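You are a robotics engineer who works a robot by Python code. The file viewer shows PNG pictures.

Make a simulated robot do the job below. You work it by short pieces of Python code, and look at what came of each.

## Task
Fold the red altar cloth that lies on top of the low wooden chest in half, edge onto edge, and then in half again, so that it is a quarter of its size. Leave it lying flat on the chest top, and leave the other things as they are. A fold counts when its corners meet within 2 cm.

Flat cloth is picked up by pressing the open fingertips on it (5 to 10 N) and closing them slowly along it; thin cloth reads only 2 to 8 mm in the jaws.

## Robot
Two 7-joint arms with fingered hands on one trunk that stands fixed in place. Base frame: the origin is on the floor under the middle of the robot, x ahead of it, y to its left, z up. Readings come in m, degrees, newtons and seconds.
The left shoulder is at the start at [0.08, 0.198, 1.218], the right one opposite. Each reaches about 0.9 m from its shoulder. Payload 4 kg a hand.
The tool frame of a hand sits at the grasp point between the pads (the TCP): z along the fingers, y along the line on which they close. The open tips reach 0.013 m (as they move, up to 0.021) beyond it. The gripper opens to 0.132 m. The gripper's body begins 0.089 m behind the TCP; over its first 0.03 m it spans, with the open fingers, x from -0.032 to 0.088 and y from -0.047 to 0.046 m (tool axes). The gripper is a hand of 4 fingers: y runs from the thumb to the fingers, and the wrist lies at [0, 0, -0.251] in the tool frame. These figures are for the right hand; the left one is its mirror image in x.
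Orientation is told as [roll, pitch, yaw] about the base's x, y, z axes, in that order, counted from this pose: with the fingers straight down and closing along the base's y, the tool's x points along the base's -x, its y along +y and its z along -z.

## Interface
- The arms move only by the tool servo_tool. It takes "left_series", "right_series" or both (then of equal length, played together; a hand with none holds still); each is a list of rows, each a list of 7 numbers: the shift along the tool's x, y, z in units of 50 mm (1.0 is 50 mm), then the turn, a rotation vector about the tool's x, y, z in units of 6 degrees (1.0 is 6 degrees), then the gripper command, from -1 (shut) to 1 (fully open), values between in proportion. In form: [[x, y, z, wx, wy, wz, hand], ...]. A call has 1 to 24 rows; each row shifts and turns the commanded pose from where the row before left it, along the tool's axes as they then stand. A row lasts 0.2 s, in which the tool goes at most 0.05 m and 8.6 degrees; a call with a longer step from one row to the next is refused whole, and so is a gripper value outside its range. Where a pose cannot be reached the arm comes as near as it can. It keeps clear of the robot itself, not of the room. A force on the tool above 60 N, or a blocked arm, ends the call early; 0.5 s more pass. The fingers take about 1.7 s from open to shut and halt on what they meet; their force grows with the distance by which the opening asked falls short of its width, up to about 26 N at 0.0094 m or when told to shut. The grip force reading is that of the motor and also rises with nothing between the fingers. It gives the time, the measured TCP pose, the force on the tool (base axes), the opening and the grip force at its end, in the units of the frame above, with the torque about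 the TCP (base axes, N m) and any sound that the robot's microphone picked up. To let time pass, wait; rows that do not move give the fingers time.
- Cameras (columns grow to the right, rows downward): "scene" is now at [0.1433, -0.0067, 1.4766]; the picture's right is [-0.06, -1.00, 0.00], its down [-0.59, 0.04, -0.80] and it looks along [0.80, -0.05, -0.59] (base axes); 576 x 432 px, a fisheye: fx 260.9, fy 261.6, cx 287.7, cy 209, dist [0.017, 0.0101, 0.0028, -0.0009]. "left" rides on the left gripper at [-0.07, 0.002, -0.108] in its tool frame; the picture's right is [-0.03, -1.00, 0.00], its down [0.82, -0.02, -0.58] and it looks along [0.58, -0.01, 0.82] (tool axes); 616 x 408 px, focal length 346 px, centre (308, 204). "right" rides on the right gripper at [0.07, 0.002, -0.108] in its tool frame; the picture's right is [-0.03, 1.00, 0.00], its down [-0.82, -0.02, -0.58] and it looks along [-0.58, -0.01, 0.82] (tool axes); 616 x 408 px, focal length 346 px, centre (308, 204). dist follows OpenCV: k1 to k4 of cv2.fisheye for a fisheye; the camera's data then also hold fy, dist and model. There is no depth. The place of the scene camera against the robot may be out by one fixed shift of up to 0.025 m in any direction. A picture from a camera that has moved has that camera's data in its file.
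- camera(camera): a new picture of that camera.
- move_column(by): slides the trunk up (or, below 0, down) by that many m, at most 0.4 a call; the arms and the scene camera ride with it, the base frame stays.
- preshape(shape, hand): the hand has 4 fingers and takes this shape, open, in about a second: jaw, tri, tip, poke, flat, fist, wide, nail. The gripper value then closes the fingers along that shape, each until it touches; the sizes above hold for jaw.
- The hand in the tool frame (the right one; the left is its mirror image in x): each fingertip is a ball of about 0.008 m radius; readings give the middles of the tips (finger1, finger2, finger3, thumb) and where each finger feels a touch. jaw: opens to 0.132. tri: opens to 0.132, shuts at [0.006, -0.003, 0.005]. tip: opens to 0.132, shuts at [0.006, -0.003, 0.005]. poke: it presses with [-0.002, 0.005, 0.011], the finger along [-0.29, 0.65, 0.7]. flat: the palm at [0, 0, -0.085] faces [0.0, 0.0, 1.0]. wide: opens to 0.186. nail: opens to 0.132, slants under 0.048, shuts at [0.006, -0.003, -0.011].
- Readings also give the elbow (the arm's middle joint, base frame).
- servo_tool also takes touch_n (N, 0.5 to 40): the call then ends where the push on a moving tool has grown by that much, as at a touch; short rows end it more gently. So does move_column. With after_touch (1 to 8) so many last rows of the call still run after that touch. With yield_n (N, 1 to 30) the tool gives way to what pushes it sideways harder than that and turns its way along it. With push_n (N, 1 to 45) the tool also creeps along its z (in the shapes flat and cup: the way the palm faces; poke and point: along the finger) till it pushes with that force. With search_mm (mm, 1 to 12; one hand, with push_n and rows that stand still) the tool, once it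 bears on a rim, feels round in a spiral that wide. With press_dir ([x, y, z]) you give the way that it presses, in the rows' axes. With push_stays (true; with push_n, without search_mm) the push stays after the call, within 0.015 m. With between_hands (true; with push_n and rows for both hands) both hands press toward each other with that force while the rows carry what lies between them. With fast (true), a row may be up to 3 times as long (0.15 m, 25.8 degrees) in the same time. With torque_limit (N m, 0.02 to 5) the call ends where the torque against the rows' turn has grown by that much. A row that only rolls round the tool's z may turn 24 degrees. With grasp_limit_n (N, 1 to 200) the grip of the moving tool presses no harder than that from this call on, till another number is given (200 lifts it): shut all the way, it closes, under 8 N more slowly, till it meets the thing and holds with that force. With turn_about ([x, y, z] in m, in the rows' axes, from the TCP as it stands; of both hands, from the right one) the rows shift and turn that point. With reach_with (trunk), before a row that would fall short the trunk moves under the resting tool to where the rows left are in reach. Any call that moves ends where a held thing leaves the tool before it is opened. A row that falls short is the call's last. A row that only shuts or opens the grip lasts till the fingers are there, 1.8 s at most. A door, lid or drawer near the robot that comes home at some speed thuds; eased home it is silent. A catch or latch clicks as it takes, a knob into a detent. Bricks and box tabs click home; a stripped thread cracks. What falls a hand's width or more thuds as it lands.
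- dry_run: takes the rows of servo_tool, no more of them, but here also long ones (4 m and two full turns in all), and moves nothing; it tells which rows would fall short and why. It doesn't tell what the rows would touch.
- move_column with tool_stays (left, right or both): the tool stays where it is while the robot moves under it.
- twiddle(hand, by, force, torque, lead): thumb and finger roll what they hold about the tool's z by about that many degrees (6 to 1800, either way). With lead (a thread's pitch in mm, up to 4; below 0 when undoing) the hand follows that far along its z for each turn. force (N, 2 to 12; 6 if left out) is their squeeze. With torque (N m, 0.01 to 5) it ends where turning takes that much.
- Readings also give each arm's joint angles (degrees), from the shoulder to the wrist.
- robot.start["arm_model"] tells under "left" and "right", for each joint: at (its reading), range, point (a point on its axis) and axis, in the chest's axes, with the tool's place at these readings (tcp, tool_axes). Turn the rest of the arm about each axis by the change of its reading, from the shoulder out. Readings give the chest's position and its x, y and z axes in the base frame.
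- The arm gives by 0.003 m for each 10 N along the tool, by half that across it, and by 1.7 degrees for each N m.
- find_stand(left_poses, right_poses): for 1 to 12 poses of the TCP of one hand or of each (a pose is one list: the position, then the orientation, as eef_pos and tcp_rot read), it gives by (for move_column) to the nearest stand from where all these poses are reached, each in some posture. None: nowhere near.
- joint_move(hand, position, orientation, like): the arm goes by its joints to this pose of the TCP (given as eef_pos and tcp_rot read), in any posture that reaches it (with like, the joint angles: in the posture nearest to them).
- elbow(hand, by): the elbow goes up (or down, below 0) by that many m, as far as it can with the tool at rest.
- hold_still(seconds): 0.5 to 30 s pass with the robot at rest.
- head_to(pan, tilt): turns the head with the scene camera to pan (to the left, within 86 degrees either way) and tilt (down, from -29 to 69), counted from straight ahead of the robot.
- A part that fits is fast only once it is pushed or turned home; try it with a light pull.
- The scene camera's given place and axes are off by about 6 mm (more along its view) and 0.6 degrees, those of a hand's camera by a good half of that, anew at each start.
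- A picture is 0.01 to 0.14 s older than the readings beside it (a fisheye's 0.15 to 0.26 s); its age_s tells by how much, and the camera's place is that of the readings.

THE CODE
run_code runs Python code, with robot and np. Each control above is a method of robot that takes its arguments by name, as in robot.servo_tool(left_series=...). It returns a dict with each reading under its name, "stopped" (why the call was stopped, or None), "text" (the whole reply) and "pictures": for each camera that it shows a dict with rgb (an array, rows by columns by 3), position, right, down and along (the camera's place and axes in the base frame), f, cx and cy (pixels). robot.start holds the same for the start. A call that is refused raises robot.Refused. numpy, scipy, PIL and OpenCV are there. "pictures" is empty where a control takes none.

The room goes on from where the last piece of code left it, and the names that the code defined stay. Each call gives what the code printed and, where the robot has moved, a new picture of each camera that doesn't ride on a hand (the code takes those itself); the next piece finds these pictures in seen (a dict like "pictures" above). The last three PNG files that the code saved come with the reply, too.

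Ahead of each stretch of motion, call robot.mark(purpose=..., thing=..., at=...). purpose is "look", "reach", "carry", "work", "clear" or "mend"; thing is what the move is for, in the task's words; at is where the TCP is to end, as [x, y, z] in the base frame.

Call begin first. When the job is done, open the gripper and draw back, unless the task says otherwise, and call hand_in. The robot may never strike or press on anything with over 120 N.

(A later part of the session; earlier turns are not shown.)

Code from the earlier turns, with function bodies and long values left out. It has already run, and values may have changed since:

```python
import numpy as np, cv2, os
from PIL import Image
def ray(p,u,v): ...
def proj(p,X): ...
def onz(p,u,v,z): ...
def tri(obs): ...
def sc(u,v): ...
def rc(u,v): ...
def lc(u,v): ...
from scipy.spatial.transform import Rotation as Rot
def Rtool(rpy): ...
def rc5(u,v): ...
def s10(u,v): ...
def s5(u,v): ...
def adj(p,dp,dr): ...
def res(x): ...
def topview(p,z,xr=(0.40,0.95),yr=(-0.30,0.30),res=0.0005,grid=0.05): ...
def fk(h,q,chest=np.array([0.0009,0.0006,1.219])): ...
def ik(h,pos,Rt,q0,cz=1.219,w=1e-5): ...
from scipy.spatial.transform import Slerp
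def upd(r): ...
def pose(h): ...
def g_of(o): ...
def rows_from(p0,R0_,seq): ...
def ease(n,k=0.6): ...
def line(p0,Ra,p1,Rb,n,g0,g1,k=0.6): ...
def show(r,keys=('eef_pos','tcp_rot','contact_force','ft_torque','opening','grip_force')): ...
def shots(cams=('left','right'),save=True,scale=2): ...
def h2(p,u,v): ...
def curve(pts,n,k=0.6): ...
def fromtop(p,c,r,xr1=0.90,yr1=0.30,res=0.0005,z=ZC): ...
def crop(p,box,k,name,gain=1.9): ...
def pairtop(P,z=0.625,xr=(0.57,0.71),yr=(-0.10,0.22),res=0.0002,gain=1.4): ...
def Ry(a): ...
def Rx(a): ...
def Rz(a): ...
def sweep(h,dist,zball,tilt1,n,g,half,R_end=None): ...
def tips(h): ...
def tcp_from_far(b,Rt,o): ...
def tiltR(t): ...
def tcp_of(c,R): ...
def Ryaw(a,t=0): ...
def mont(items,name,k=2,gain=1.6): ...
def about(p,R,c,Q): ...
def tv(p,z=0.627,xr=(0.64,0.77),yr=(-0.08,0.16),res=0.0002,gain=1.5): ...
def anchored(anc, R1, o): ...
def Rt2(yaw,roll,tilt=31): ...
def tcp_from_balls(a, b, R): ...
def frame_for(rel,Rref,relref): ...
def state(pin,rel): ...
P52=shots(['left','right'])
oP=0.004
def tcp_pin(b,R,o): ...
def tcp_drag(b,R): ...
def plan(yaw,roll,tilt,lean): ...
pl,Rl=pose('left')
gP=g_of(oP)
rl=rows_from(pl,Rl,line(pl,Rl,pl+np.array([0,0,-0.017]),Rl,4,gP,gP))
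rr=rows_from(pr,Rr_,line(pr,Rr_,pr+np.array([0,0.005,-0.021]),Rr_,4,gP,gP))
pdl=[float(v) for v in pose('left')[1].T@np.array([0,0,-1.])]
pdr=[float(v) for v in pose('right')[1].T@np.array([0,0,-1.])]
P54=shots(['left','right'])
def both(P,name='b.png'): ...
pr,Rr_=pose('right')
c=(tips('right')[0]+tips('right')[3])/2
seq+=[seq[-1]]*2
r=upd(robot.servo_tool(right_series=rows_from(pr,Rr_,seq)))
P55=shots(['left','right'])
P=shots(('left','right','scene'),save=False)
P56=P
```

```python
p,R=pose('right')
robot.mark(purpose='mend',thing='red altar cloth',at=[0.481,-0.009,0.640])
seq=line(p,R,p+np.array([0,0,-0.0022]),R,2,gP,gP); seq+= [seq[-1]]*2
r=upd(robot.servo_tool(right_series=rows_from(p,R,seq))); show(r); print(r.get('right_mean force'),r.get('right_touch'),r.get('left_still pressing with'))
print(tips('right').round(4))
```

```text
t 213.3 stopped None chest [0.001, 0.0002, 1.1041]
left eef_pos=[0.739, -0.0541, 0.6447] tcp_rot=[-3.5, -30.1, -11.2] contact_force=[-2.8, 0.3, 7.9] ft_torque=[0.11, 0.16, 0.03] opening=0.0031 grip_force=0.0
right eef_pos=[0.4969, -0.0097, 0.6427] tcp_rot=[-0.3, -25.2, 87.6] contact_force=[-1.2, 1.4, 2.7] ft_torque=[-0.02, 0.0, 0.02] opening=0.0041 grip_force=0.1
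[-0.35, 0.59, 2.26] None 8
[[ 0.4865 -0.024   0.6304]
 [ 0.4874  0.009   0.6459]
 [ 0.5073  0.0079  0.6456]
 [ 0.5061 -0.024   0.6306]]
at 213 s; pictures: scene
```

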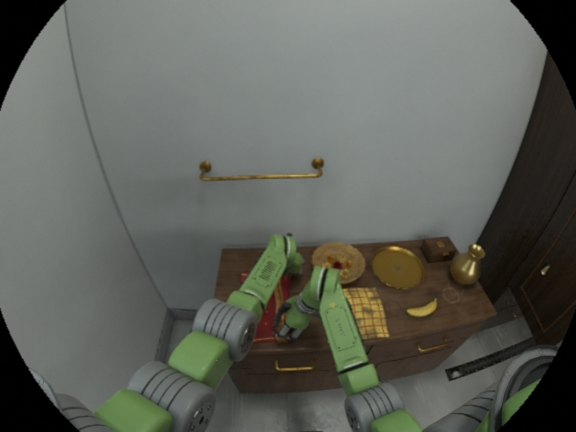

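```python
p,R=pose('right')
p1=p+np.array([-0.013,-0.001,0]); R1=Rz(-3)@R
seq=[(p,R,gP)]+line(p,R,p1,R1,5,gP,gP)
r=upd(robot.servo_tool(right_series=rows_from(p,R,seq),push_n=4.5,press_dir=list(R.T@np.array([0,0,-1.])))); show(r); print(r.get('right_mean force'),r.get('right_touch'),r.get('left_still pressing with'))
print(tips('right').round(4)); print(tips('left').round(4))
P=shots(('left','right'),save=False); P57=P; both(P)
```

```text
t 215.0 stopped None chest [0.001, 0.0, 1.1041]
left eef_pos=[0.739, -0.0544, 0.6445] tcp_rot=[-3.6, -30.1, -11.2] contact_force=[-2.6, -0.5, 8.9] ft_torque=[0.06, 0.16, 0.04] opening=0.0033 grip_force=0.1
right eef_pos=[0.4853, -0.0116, 0.6433] tcp_rot=[-0.7, -24.9, 84.8] contact_force=[1.4, -0.1, 4.7] ft_torque=[-0.07, -0.05, 0.0] opening=0.0041 grip_force=0.0
None [None, None, None, [0.0232, -0.0132, 0.0145]] 8
[[ 0.4743 -0.0255  0.631 ]
 [ 0.4768  0.0076  0.6464]
 [ 0.4966  0.0054  0.6461]
 [ 0.4948 -0.0272  0.6299]]
[[ 0.7595 -0.0498  0.6484]
 [ 0.7285 -0.0424  0.6308]
 [ 0.7243 -0.061   0.6318]
 [ 0.7544 -0.0687  0.6494]]
at 215 s; pictures: scene, b.png
```

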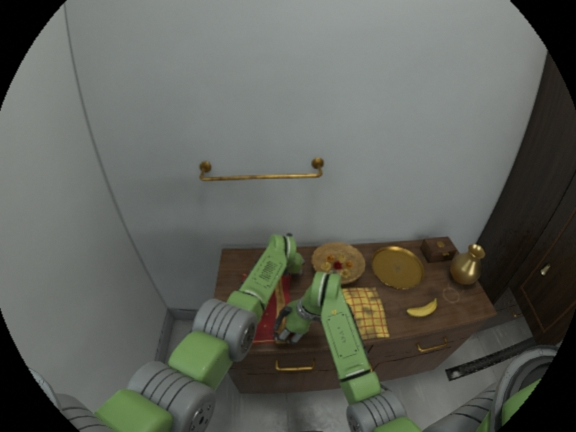

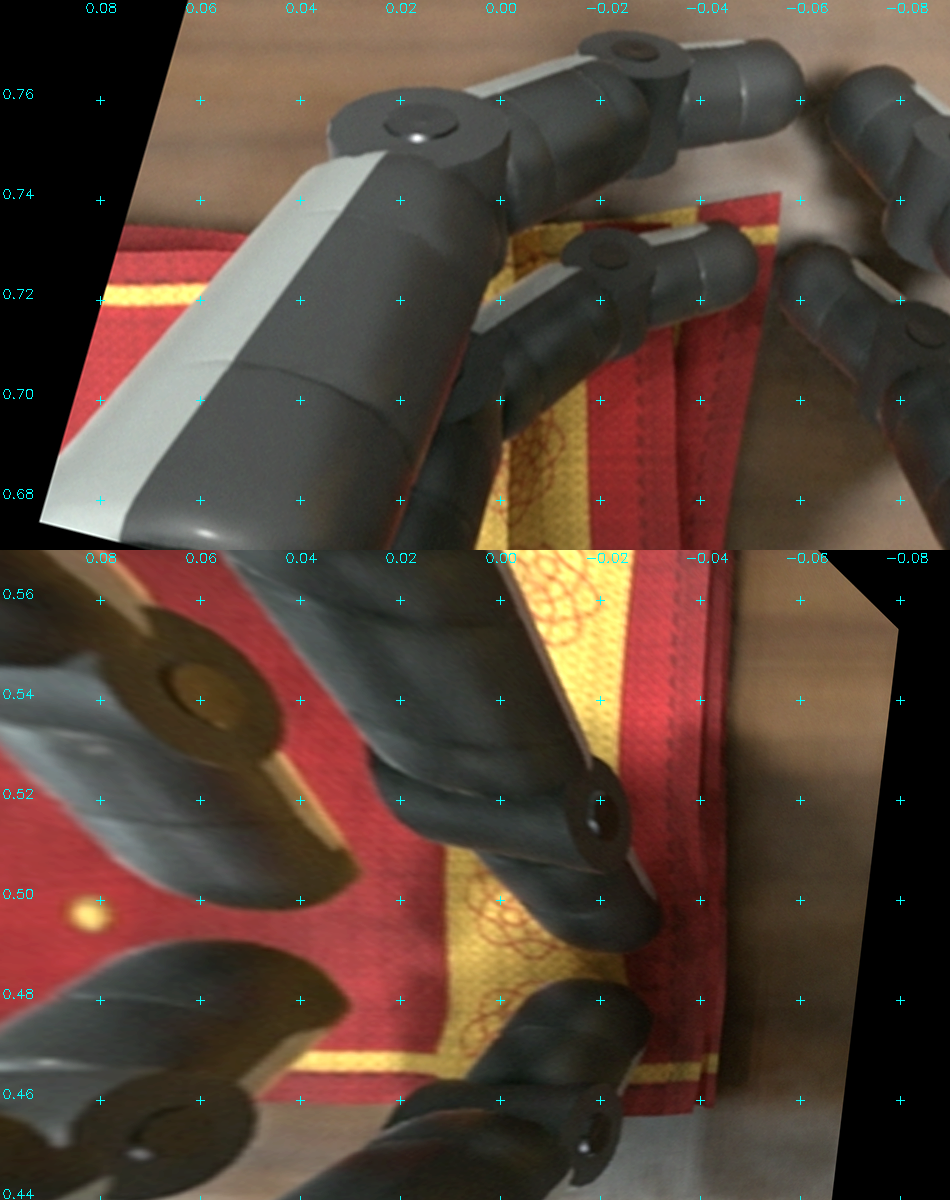

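```python
names=sorted([k for k in globals() if k.startswith('P') and k[1:].isdigit()],key=lambda s:int(s[1:]))
for k in names[-16:]:
    v=globals()[k]
    print(k,{c:np.round(v[c]['position'],3).tolist() for c in v} if isinstance(v,dict) else type(v))
P=P57
a=tv(P['left'],z=0.624,xr=(0.44,0.78),yr=(-0.10,0.18),res=0.0004); b=tv(P['right'],z=0.624,xr=(0.44,0.78),yr=(-0.10,0.18),res=0.0004)
Image.fromarray(np.hstack([a,b])).save('a.png')
Image.fromarray(np.vstack([P['left']['rgb'],P['right']['rgb']])).resize((1232,1632),Image.BICUBIC).point(lambda v:min(255,int(v*1.4))).save('lr.png')
```

```text
P42 {'left': [0.74, 0.055, 0.815], 'right': [0.6, -0.218, 0.852]}
P43 {'left': [0.751, 0.057, 0.77]}
P44 {'left': [0.737, 0.038, 0.816], 'right': [0.6, -0.218, 0.852]}
P45 {'left': [0.746, 0.08, 0.771]}
P46 {'left': [0.747, 0.067, 0.77]}
P47 {'left': [0.748, 0.068, 0.774], 'right': [0.6, -0.217, 0.852]}
P48 {'left': [0.748, -0.033, 0.794], 'right': [0.573, -0.256, 0.853]}
P49 {'left': [0.75, -0.025, 0.773]}
P50 {'left': [0.749, -0.03, 0.773]}
P51 {'left': [0.747, -0.042, 0.772], 'right': [0.573, -0.256, 0.853]}
P52 {'left': [0.73, -0.009, 0.824], 'right': [0.573, -0.256, 0.853]}
P53 {'left': [0.75, -0.048, 0.792], 'right': [0.509, -0.126, 0.736]}
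P54 {'left': [0.75, -0.047, 0.773], 'right': [0.51, -0.122, 0.715]}
P55 {'left': [0.749, -0.048, 0.772], 'right': [0.49, -0.118, 0.712]}
P56 {'left': [0.749, -0.048, 0.772], 'right': [0.49, -0.118, 0.712], 'scene': [0.144, -0.007, 1.362]}
P57 {'left': [0.749, -0.048, 0.772], 'right': [0.472, -0.12, 0.712]}
at 215 s; pictures: a.png, lr.png
```

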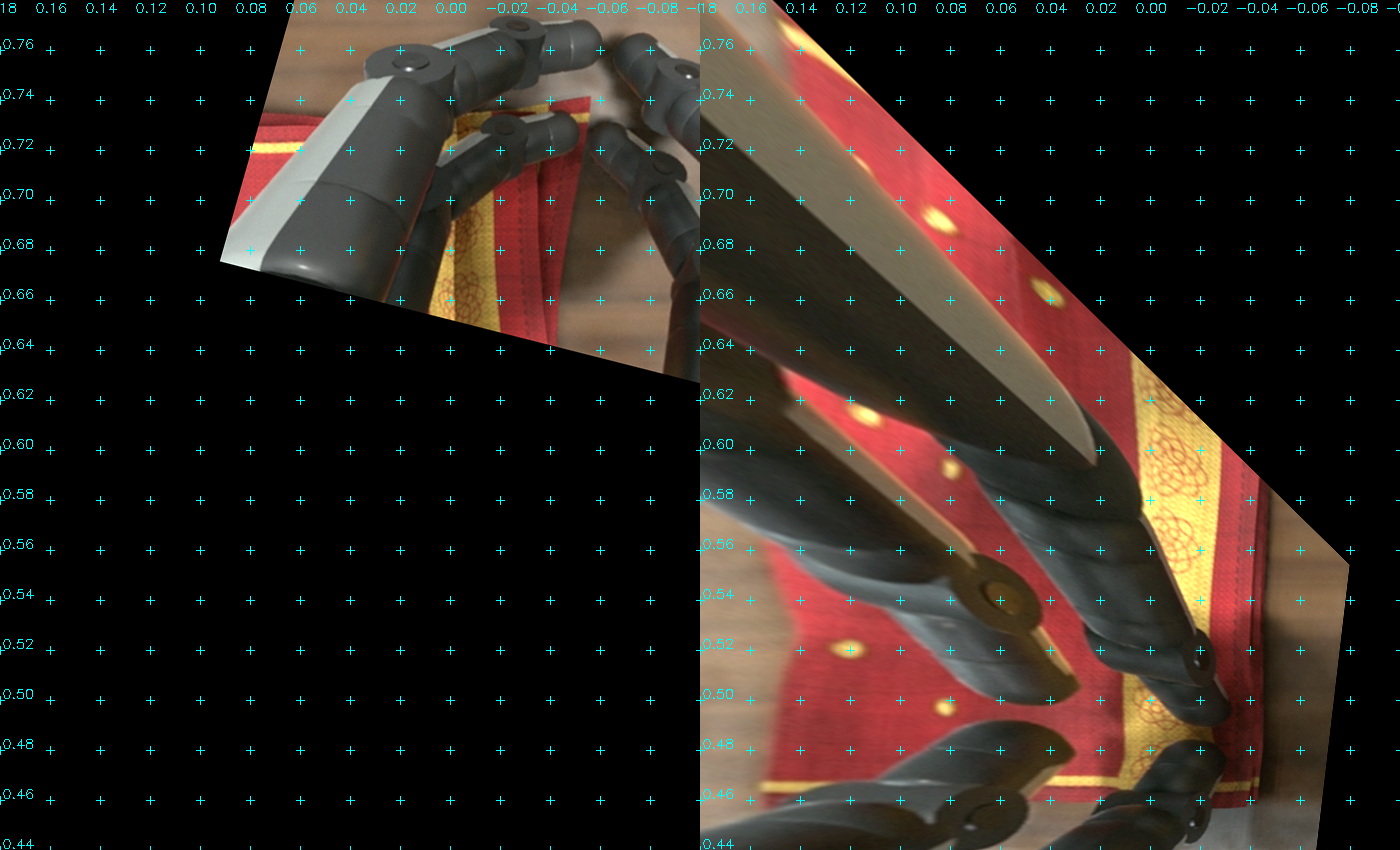

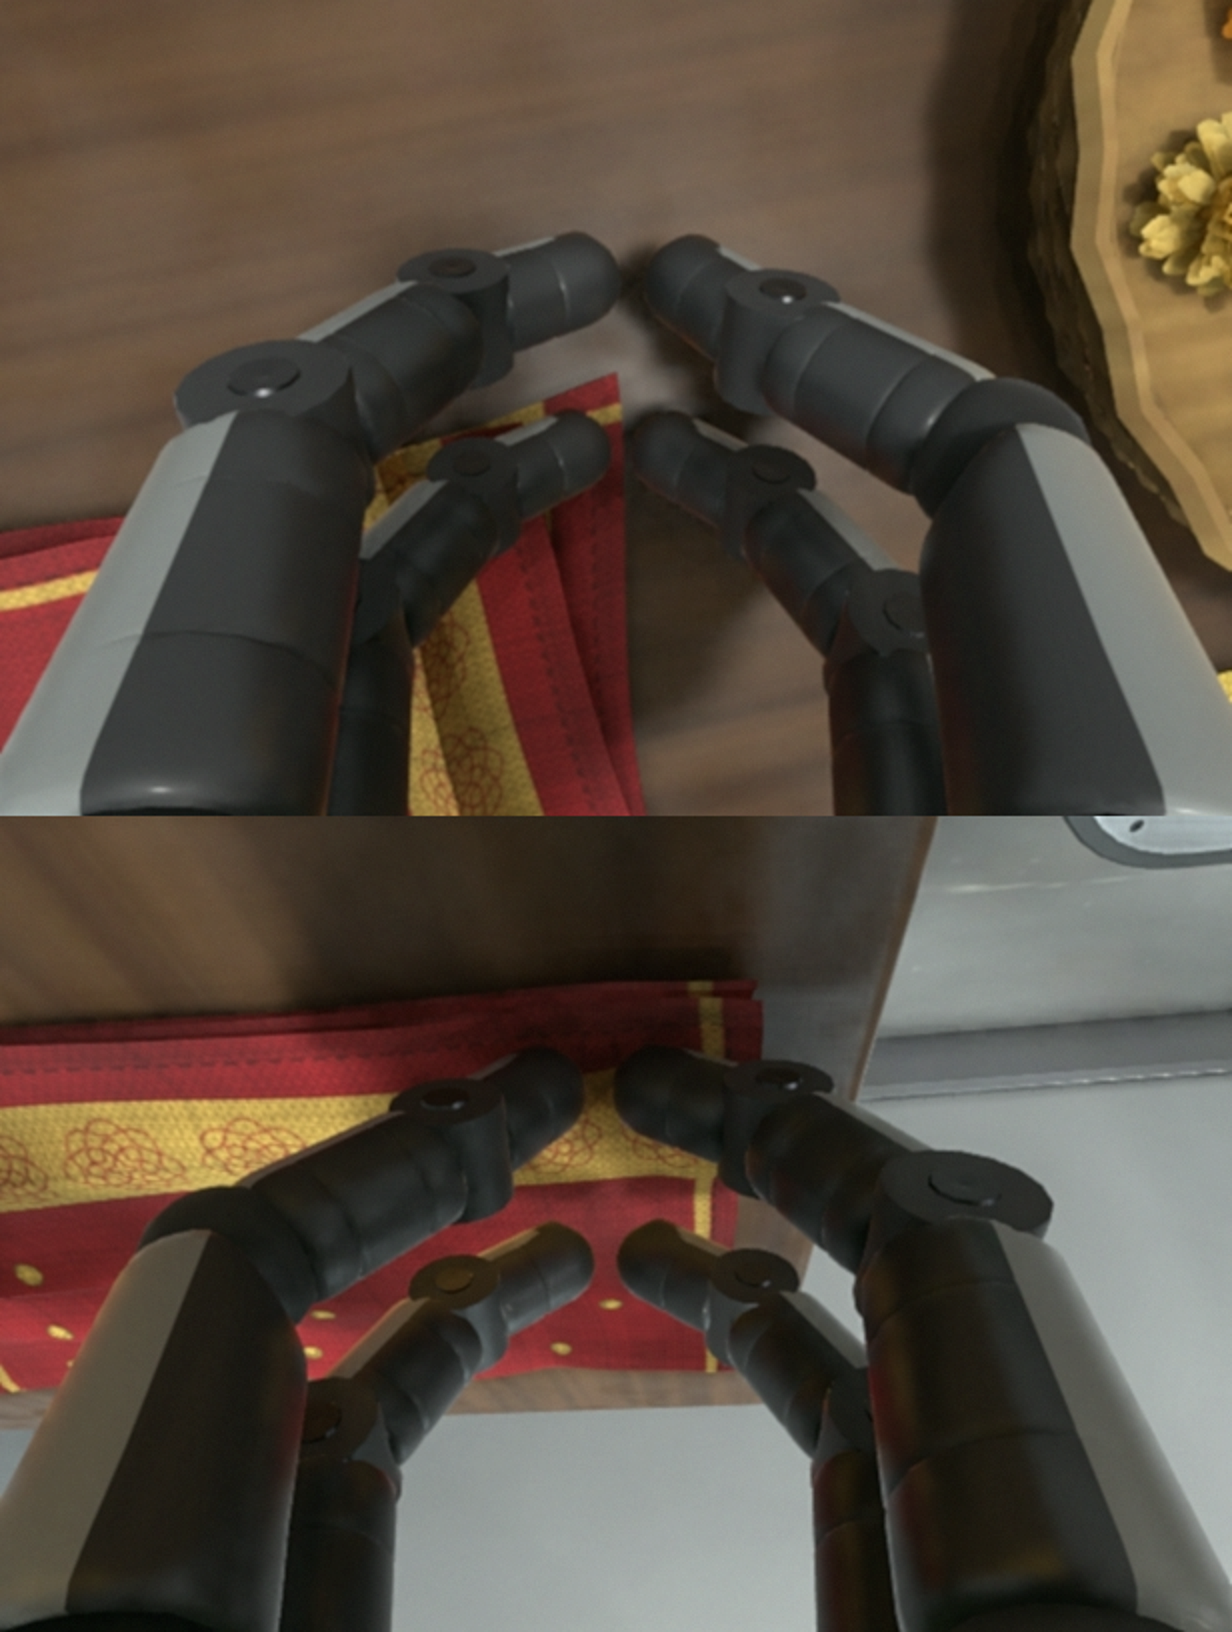

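```python
a=tv(P56['right'],z=0.625,xr=(0.44,0.78),yr=(-0.06,0.18),res=0.0003); b=tv(P57['right'],z=0.625,xr=(0.44,0.78),yr=(-0.06,0.18),res=0.0003)
Image.fromarray(np.hstack([a,b])).save('a.png')
a=tv(P52['left'],z=0.625,xr=(0.44,0.78),yr=(-0.08,0.18),res=0.0003); b=tv(P52['right'],z=0.625,xr=(0.44,0.78),yr=(-0.08,0.18),res=0.0003)
Image.fromarray(np.hstack([a,b])).save('c.png')
a=tv(P56['left'],z=0.624,xr=(0.64,0.76),yr=(-0.07,0.10),res=0.0002,gain=2); b=tv(P57['left'],z=0.624,xr=(0.64,0.76),yr=(-0.07,0.10),res=0.0002,gain=2)
Image.fromarray(np.vstack([a,b])).save('b.png')
```

```text
at 215 s; pictures: a.png, c.png, b.png
```

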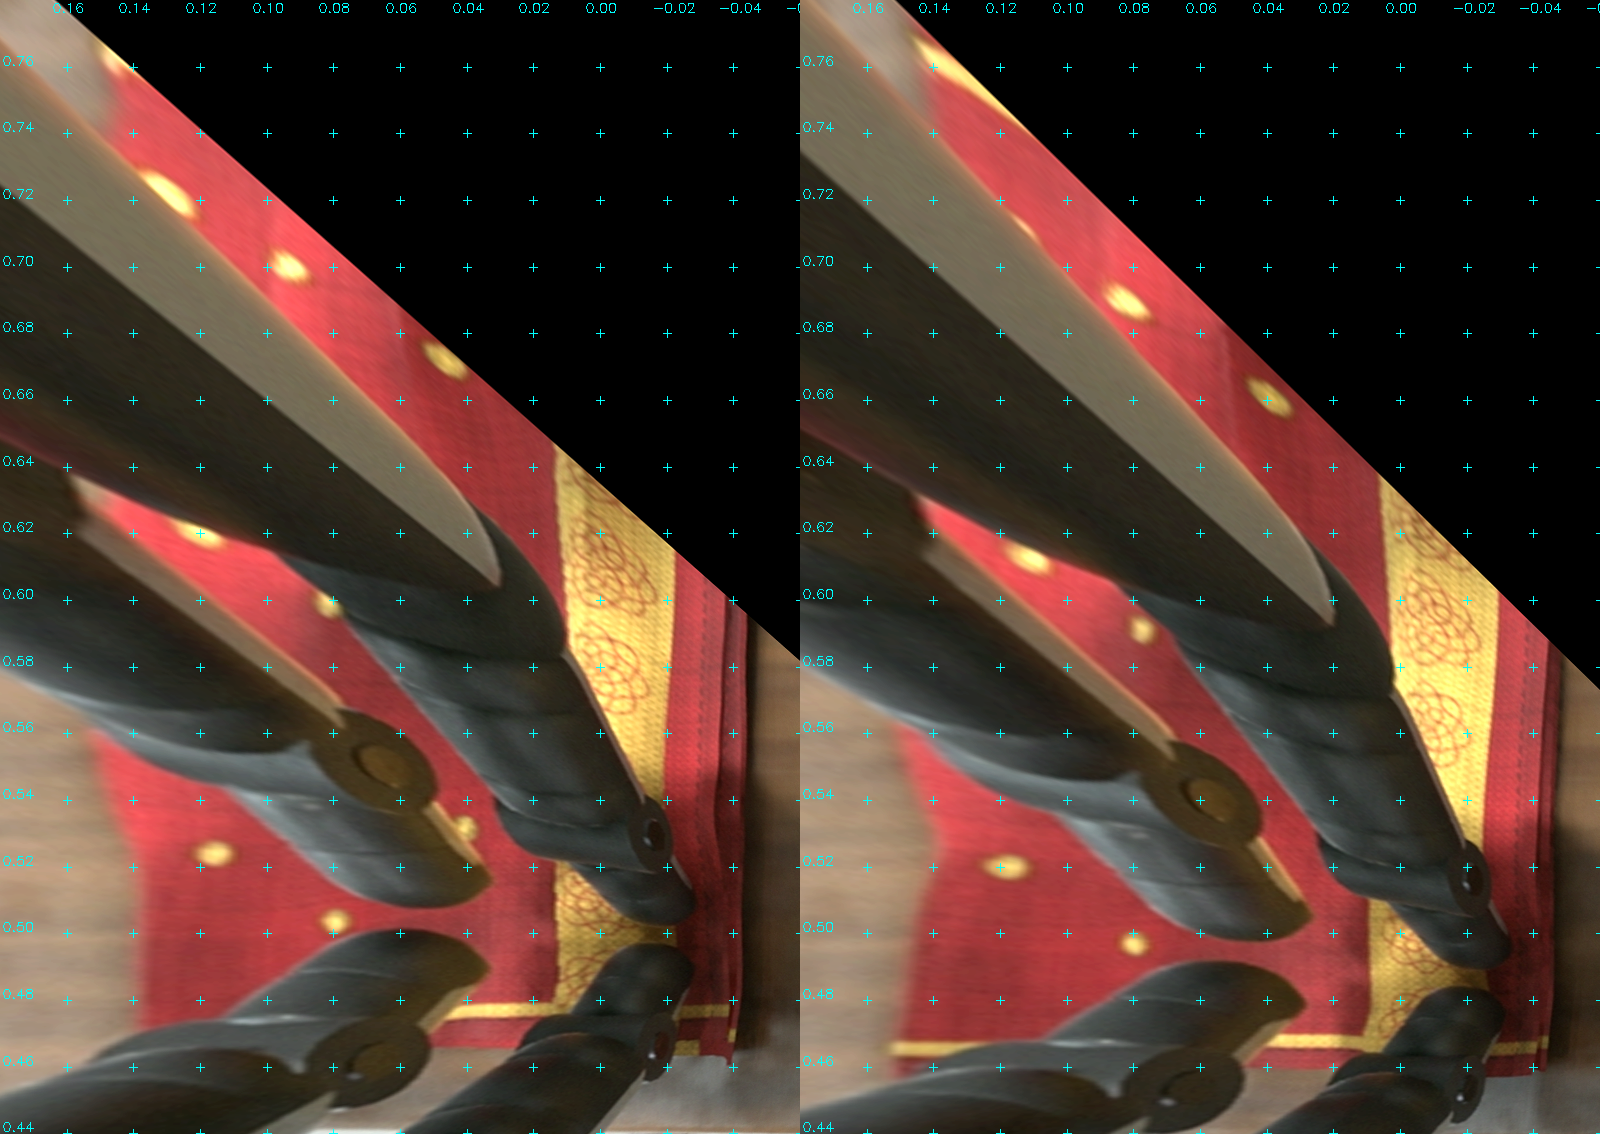

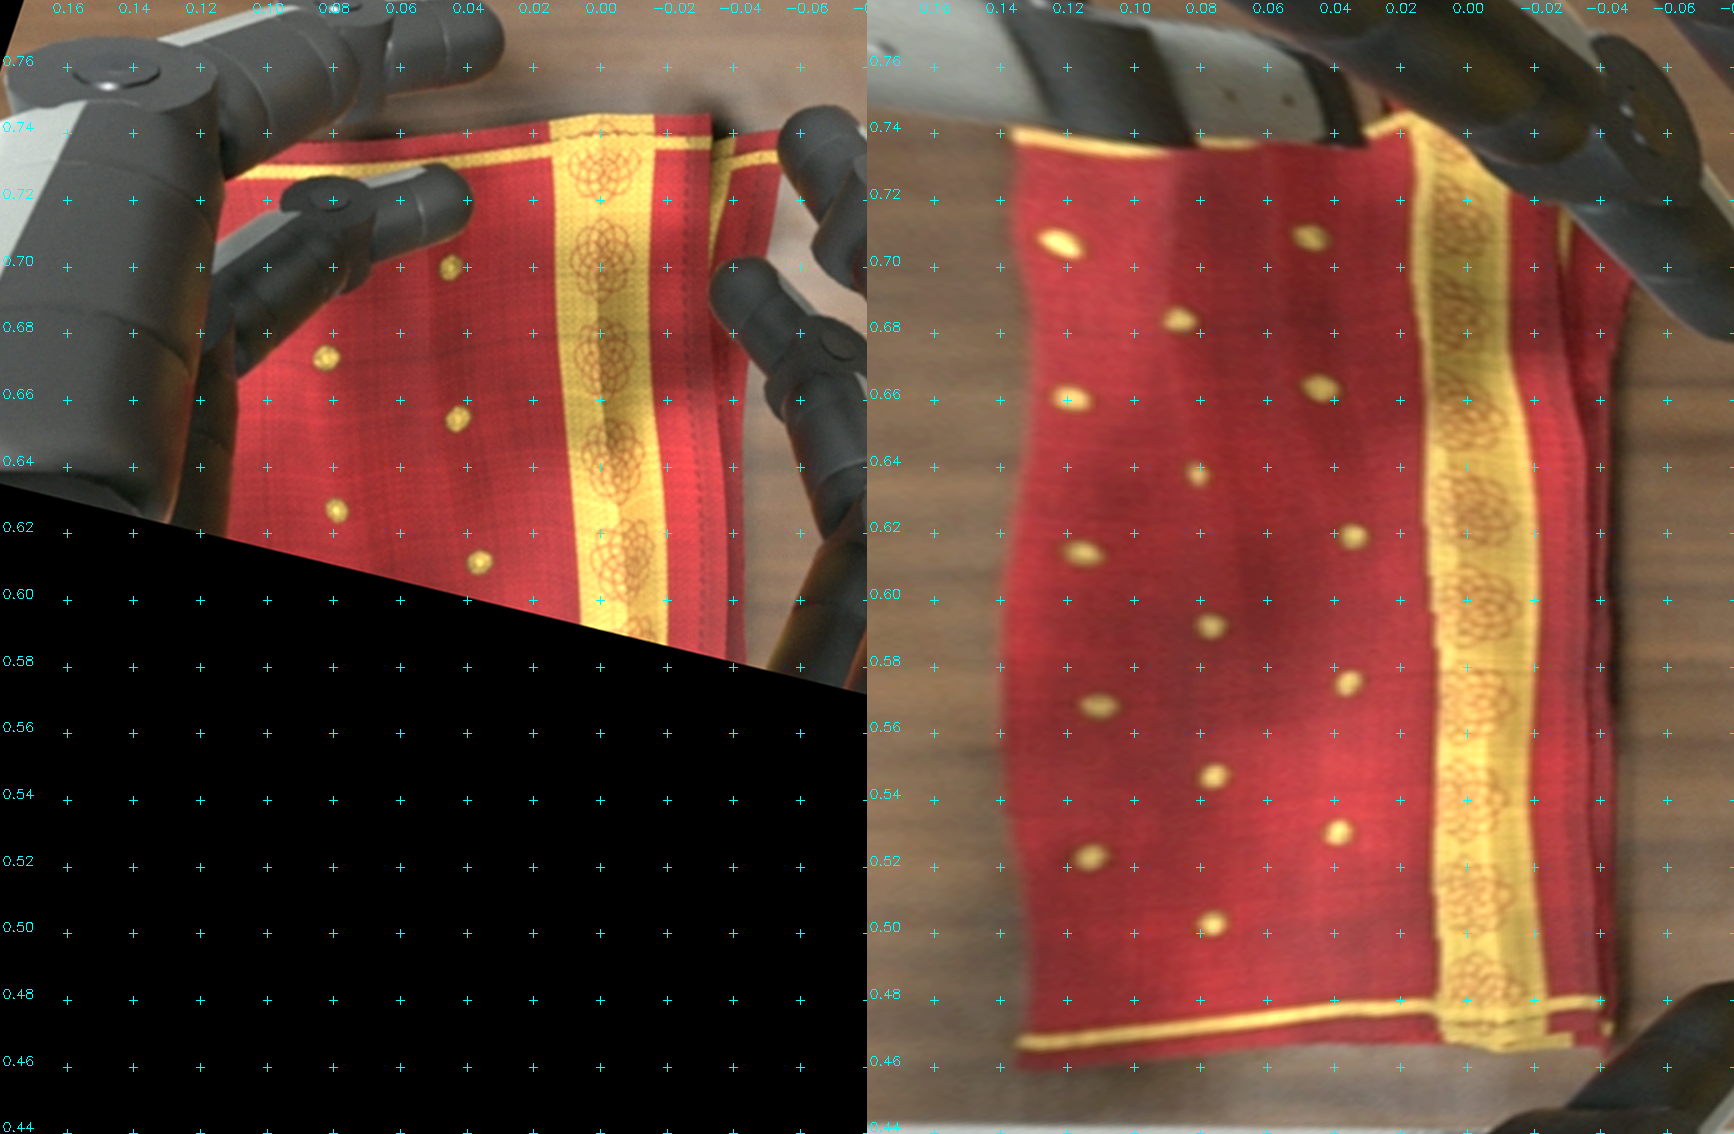

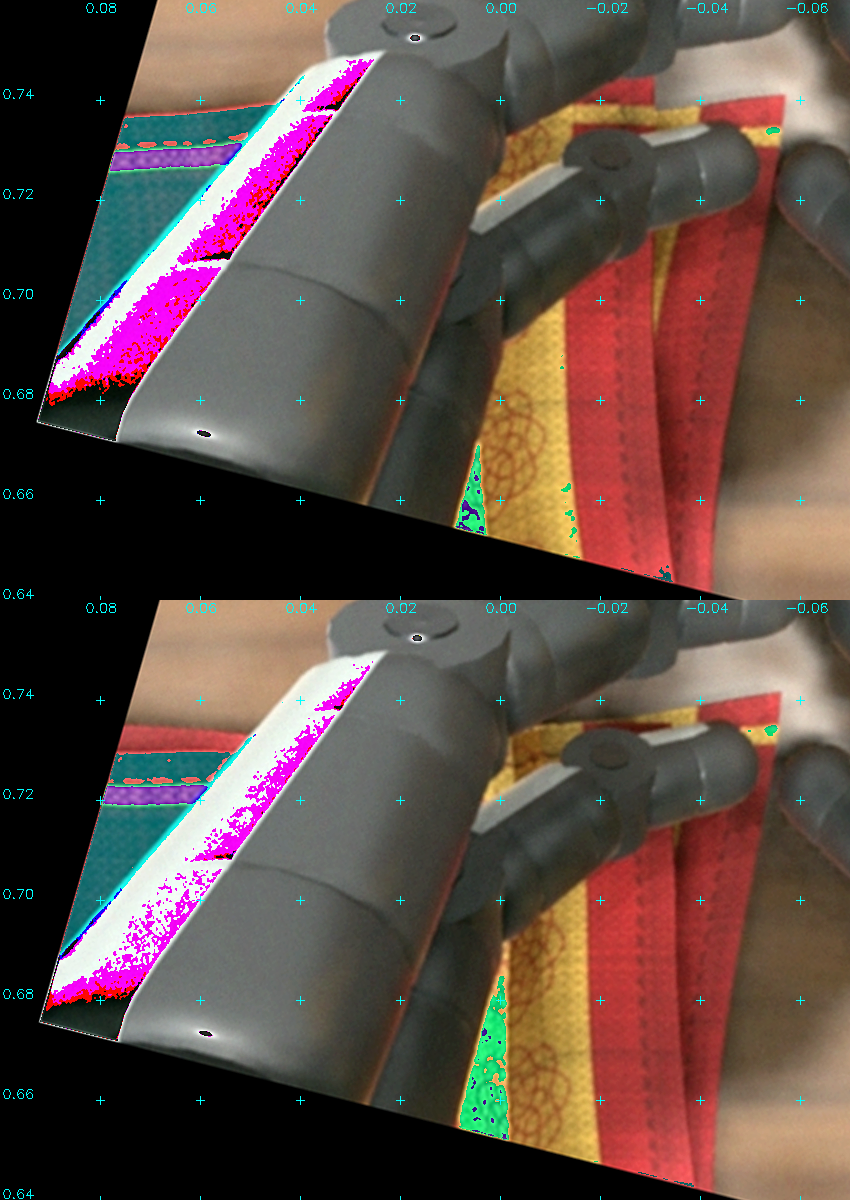

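```python
p,R=pose('left')
A=np.array([0.701,0.088,0.643]); B=np.array([0.719,-0.026,0.643])
o1=np.linalg.norm(A-B)-0.016
R1=Rt2(9,-0.5,30)
p1=tcp_from_balls(A,B,R1)
print(p1,o1)
robot.mark(purpose='mend',thing='red altar cloth',at=list(p1))
pu=p+np.array([0,-0.002,0.018])
seq=line(p,R,pu,R,2,gP,gP)
pts=curve([pu,(pu+p1)/2+np.array([0,0,0.008]),p1],8)
sl=Slerp([0,1],Rot.from_matrix([R,R1])); e=ease(8,0.6)
seq+=[(pts[i],sl(min(e[i],1)).as_matrix(),gP+(g_of(o1)-gP)*e[i]) for i in range(8)]
rows=rows_from(p,R,seq)
print(robot.dry_run(left_series=rows)['text'][:400])
r=upd(robot.servo_tool(left_series=rows)); show(r)
print(tips('left').round(4)); print(r['left_fingertips'])
P=shots(('left','right'),save=False); P58=P
Image.fromarray(tv(P['left'],z=0.624,xr=(0.60,0.77),yr=(-0.09,0.16),res=0.0002)).save('a.png')
```

```text
[0.7229 0.0332 0.6563] 0.09941230437002806
every row is in reach
left fingertips at the last pose, as now bent (base frame): [[0.74, 0.045, 0.655], [0.71, 0.041, 0.637], [0.712, 0.022, 0.637], [0.744, 0.027, 0.655]]
t 217.8 stopped None chest [0.002, 0.0001, 1.1034]
left eef_pos=[0.7239, 0.0337, 0.6519] tcp_rot=[-0.4, -30.0, 9.3] contact_force=[0.1, 0.3, 0.5] ft_torque=[0.01, -0.01, -0.04] opening=0.0863 grip_force=0.0
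right eef_pos=[0.4843, -0.0106, 0.6424] tcp_rot=[-0.4, -24.8, 84.7] contact_force=[1.4, 0.3, 5.2] ft_torque=[-0.09, 0.01, 0.02] opening=0.005 grip_force=0.0
[[ 0.7335  0.0891  0.6547]
 [ 0.7029  0.0826  0.6376]
 [ 0.7195 -0.0185  0.6374]
 [ 0.7508 -0.016   0.6563]]
[[-0.0174, 0.0532, 0.0064], [0.0183, 0.0517, 0.0056], [0.0183, -0.0508, 0.0065], [-0.0182, -0.0533, 0.0058]]
at 218 s; pictures: scene, a.png
```

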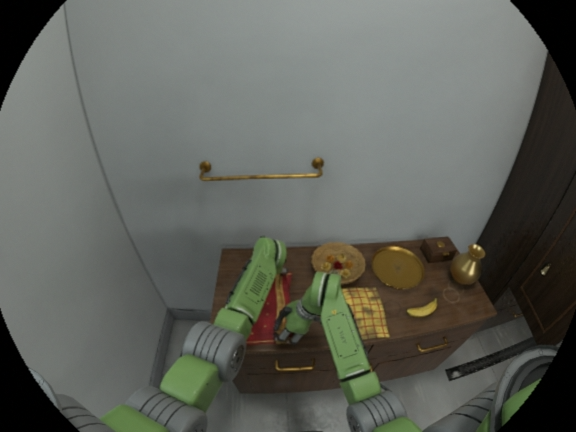

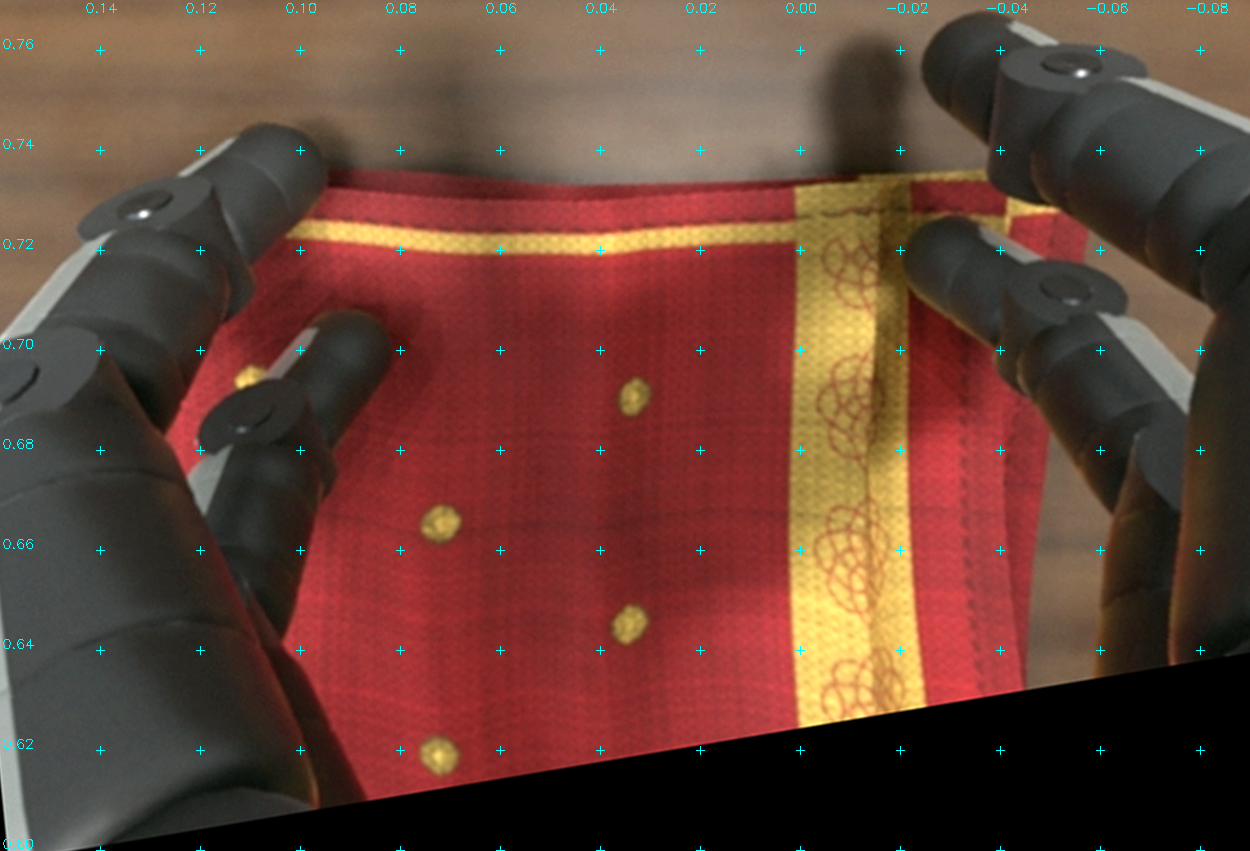

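```python
r=robot.camera(camera='left'); print([k for k in r.keys()]); print(r['text'][:600])
p=r['pictures']['left']; print(p['position'])
crop(p,(308,80,616,408),4,'a.png')
```

```text
['stopped', 'text', 'taken', 'pictures']
taken
[0.7309 0.0387 0.7792]
at 218 s; pictures: a.png
```

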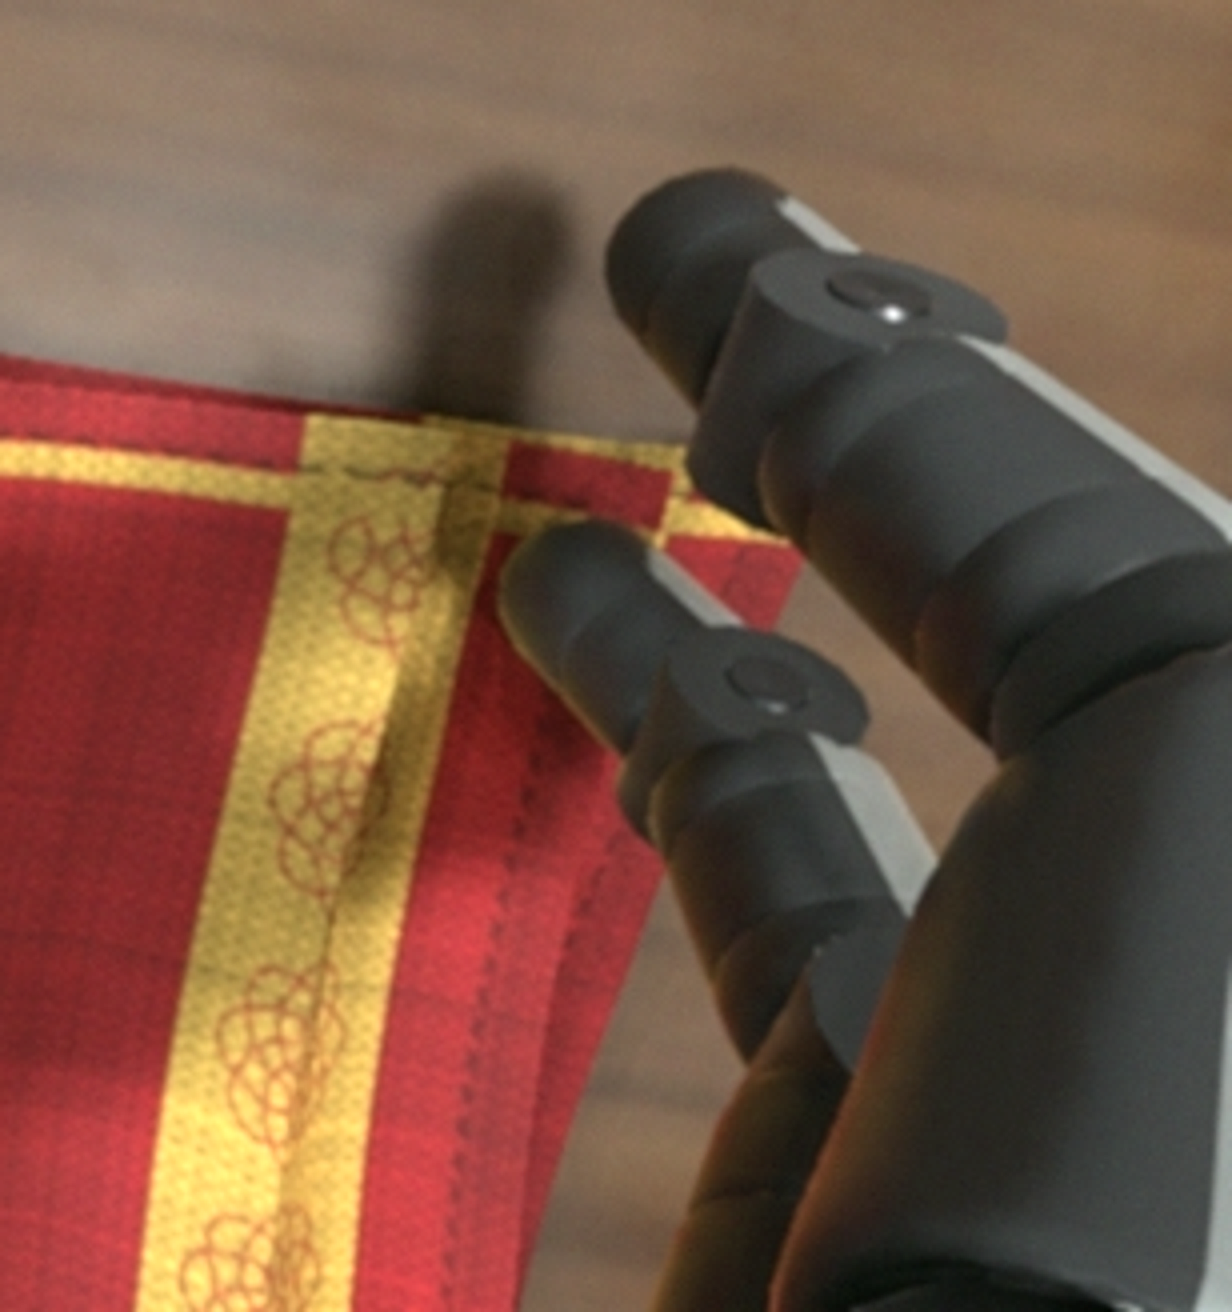

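```python
p,R=pose('left')
R1=Rt2(9,-1.2,30)
p1=p+np.array([0.0,-0.004,-0.0088])
robot.mark(purpose='work',thing='red altar cloth',at=list(p1))
seq=line(p,R,p1,R1,3,g_of(o1),g_of(o1)); seq+=[seq[-1]]*2
r=upd(robot.servo_tool(left_series=rows_from(p,R,seq))); show(r); print(r.get('left_mean force'),r.get('left_touch'))
print(tips('left').round(4))
P=shots(('left',),save=False); P59=P
Image.fromarray(tv(P['left'],z=0.624,xr=(0.60,0.77),yr=(-0.09,0.16),res=0.0002)).save('a.png')
```

```text
t 219.6 stopped None chest [0.0015, -0.0, 1.1034]
left eef_pos=[0.7247, 0.0297, 0.6433] tcp_rot=[-0.8, -29.9, 9.5] contact_force=[-0.6, -0.2, 3.7] ft_torque=[0.23, 0.08, -0.01] opening=0.0969 grip_force=0.0
right eef_pos=[0.4845, -0.0108, 0.6427] tcp_rot=[-0.5, -24.8, 84.7] contact_force=[1.1, -0.7, 6.1] ft_torque=[-0.1, 0.0, 0.02] opening=0.0041 grip_force=0.0
[-0.17, -0.34, 3.72] [None, [0.0234, 0.0617, 0.0143], None, None]
[[ 0.7333  0.0893  0.6462]
 [ 0.7018  0.0843  0.6304]
 [ 0.7212 -0.0297  0.6304]
 [ 0.752  -0.0247  0.6484]]
at 220 s; pictures: scene, a.png
```

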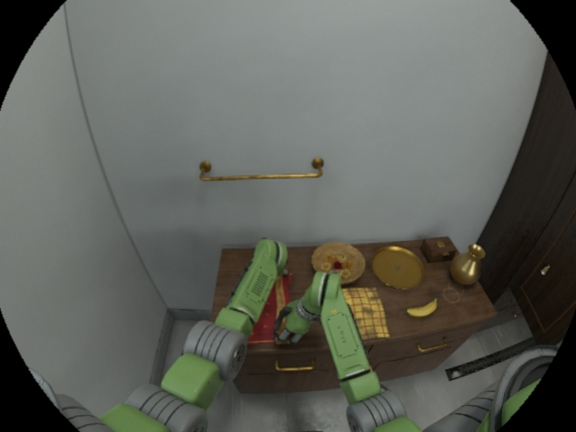

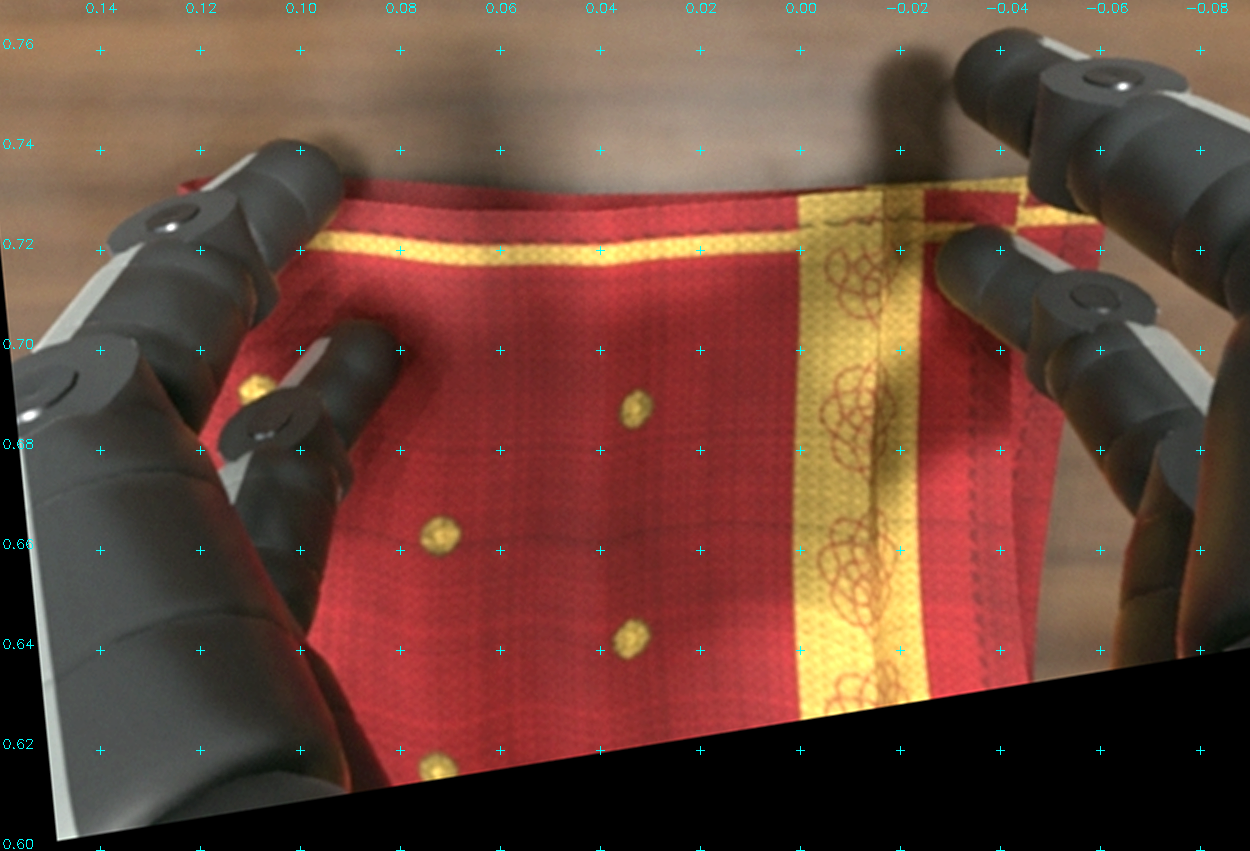

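```python
p,R=pose('left')
R1=Rz(9)@Rx(0.6)@Rz(-9)@R
p1=p+np.array([0,0,-0.0024])
o2=o1+0.014
p2=p1+R1@np.array([0,-0.007,0])
seq=line(p,R,p1,R1,2,g_of(o1),g_of(o1))+line(p1,R1,p2,R1,6,g_of(o1),g_of(o2)); seq+=[seq[-1]]*2
r=upd(robot.servo_tool(left_series=rows_from(p,R,seq))); show(r); print(r.get('left_mean force'),r.get('left_touch'))
print(tips('left').round(4))
P=shots(('left',),save=False); P60=P
Image.fromarray(tv(P['left'],z=0.624,xr=(0.60,0.77),yr=(-0.09,0.16),res=0.0002)).save('a.png')
```

```text
t 222.1 stopped None chest [0.0021, -0.0002, 1.103]
left eef_pos=[0.7261, 0.0214, 0.6419] tcp_rot=[-0.4, -30.0, 9.0] contact_force=[0.4, -1.5, 3.8] ft_torque=[0.16, 0.1, -0.03] opening=0.1134 grip_force=0.0
right eef_pos=[0.4842, -0.0107, 0.6429] tcp_rot=[-0.4, -24.8, 84.7] contact_force=[-0.5, -0.3, 6.3] ft_torque=[-0.12, -0.01, -0.02] opening=0.004 grip_force=0.1
[0.06, -1.39, 4.94] [None, [0.0231, 0.071, 0.0134], None, None]
[[ 0.7335  0.0876  0.6464]
 [ 0.7028  0.0847  0.6278]
 [ 0.7231 -0.0459  0.6281]
 [ 0.7539 -0.0396  0.6463]]
at 222 s; pictures: scene, a.png
```

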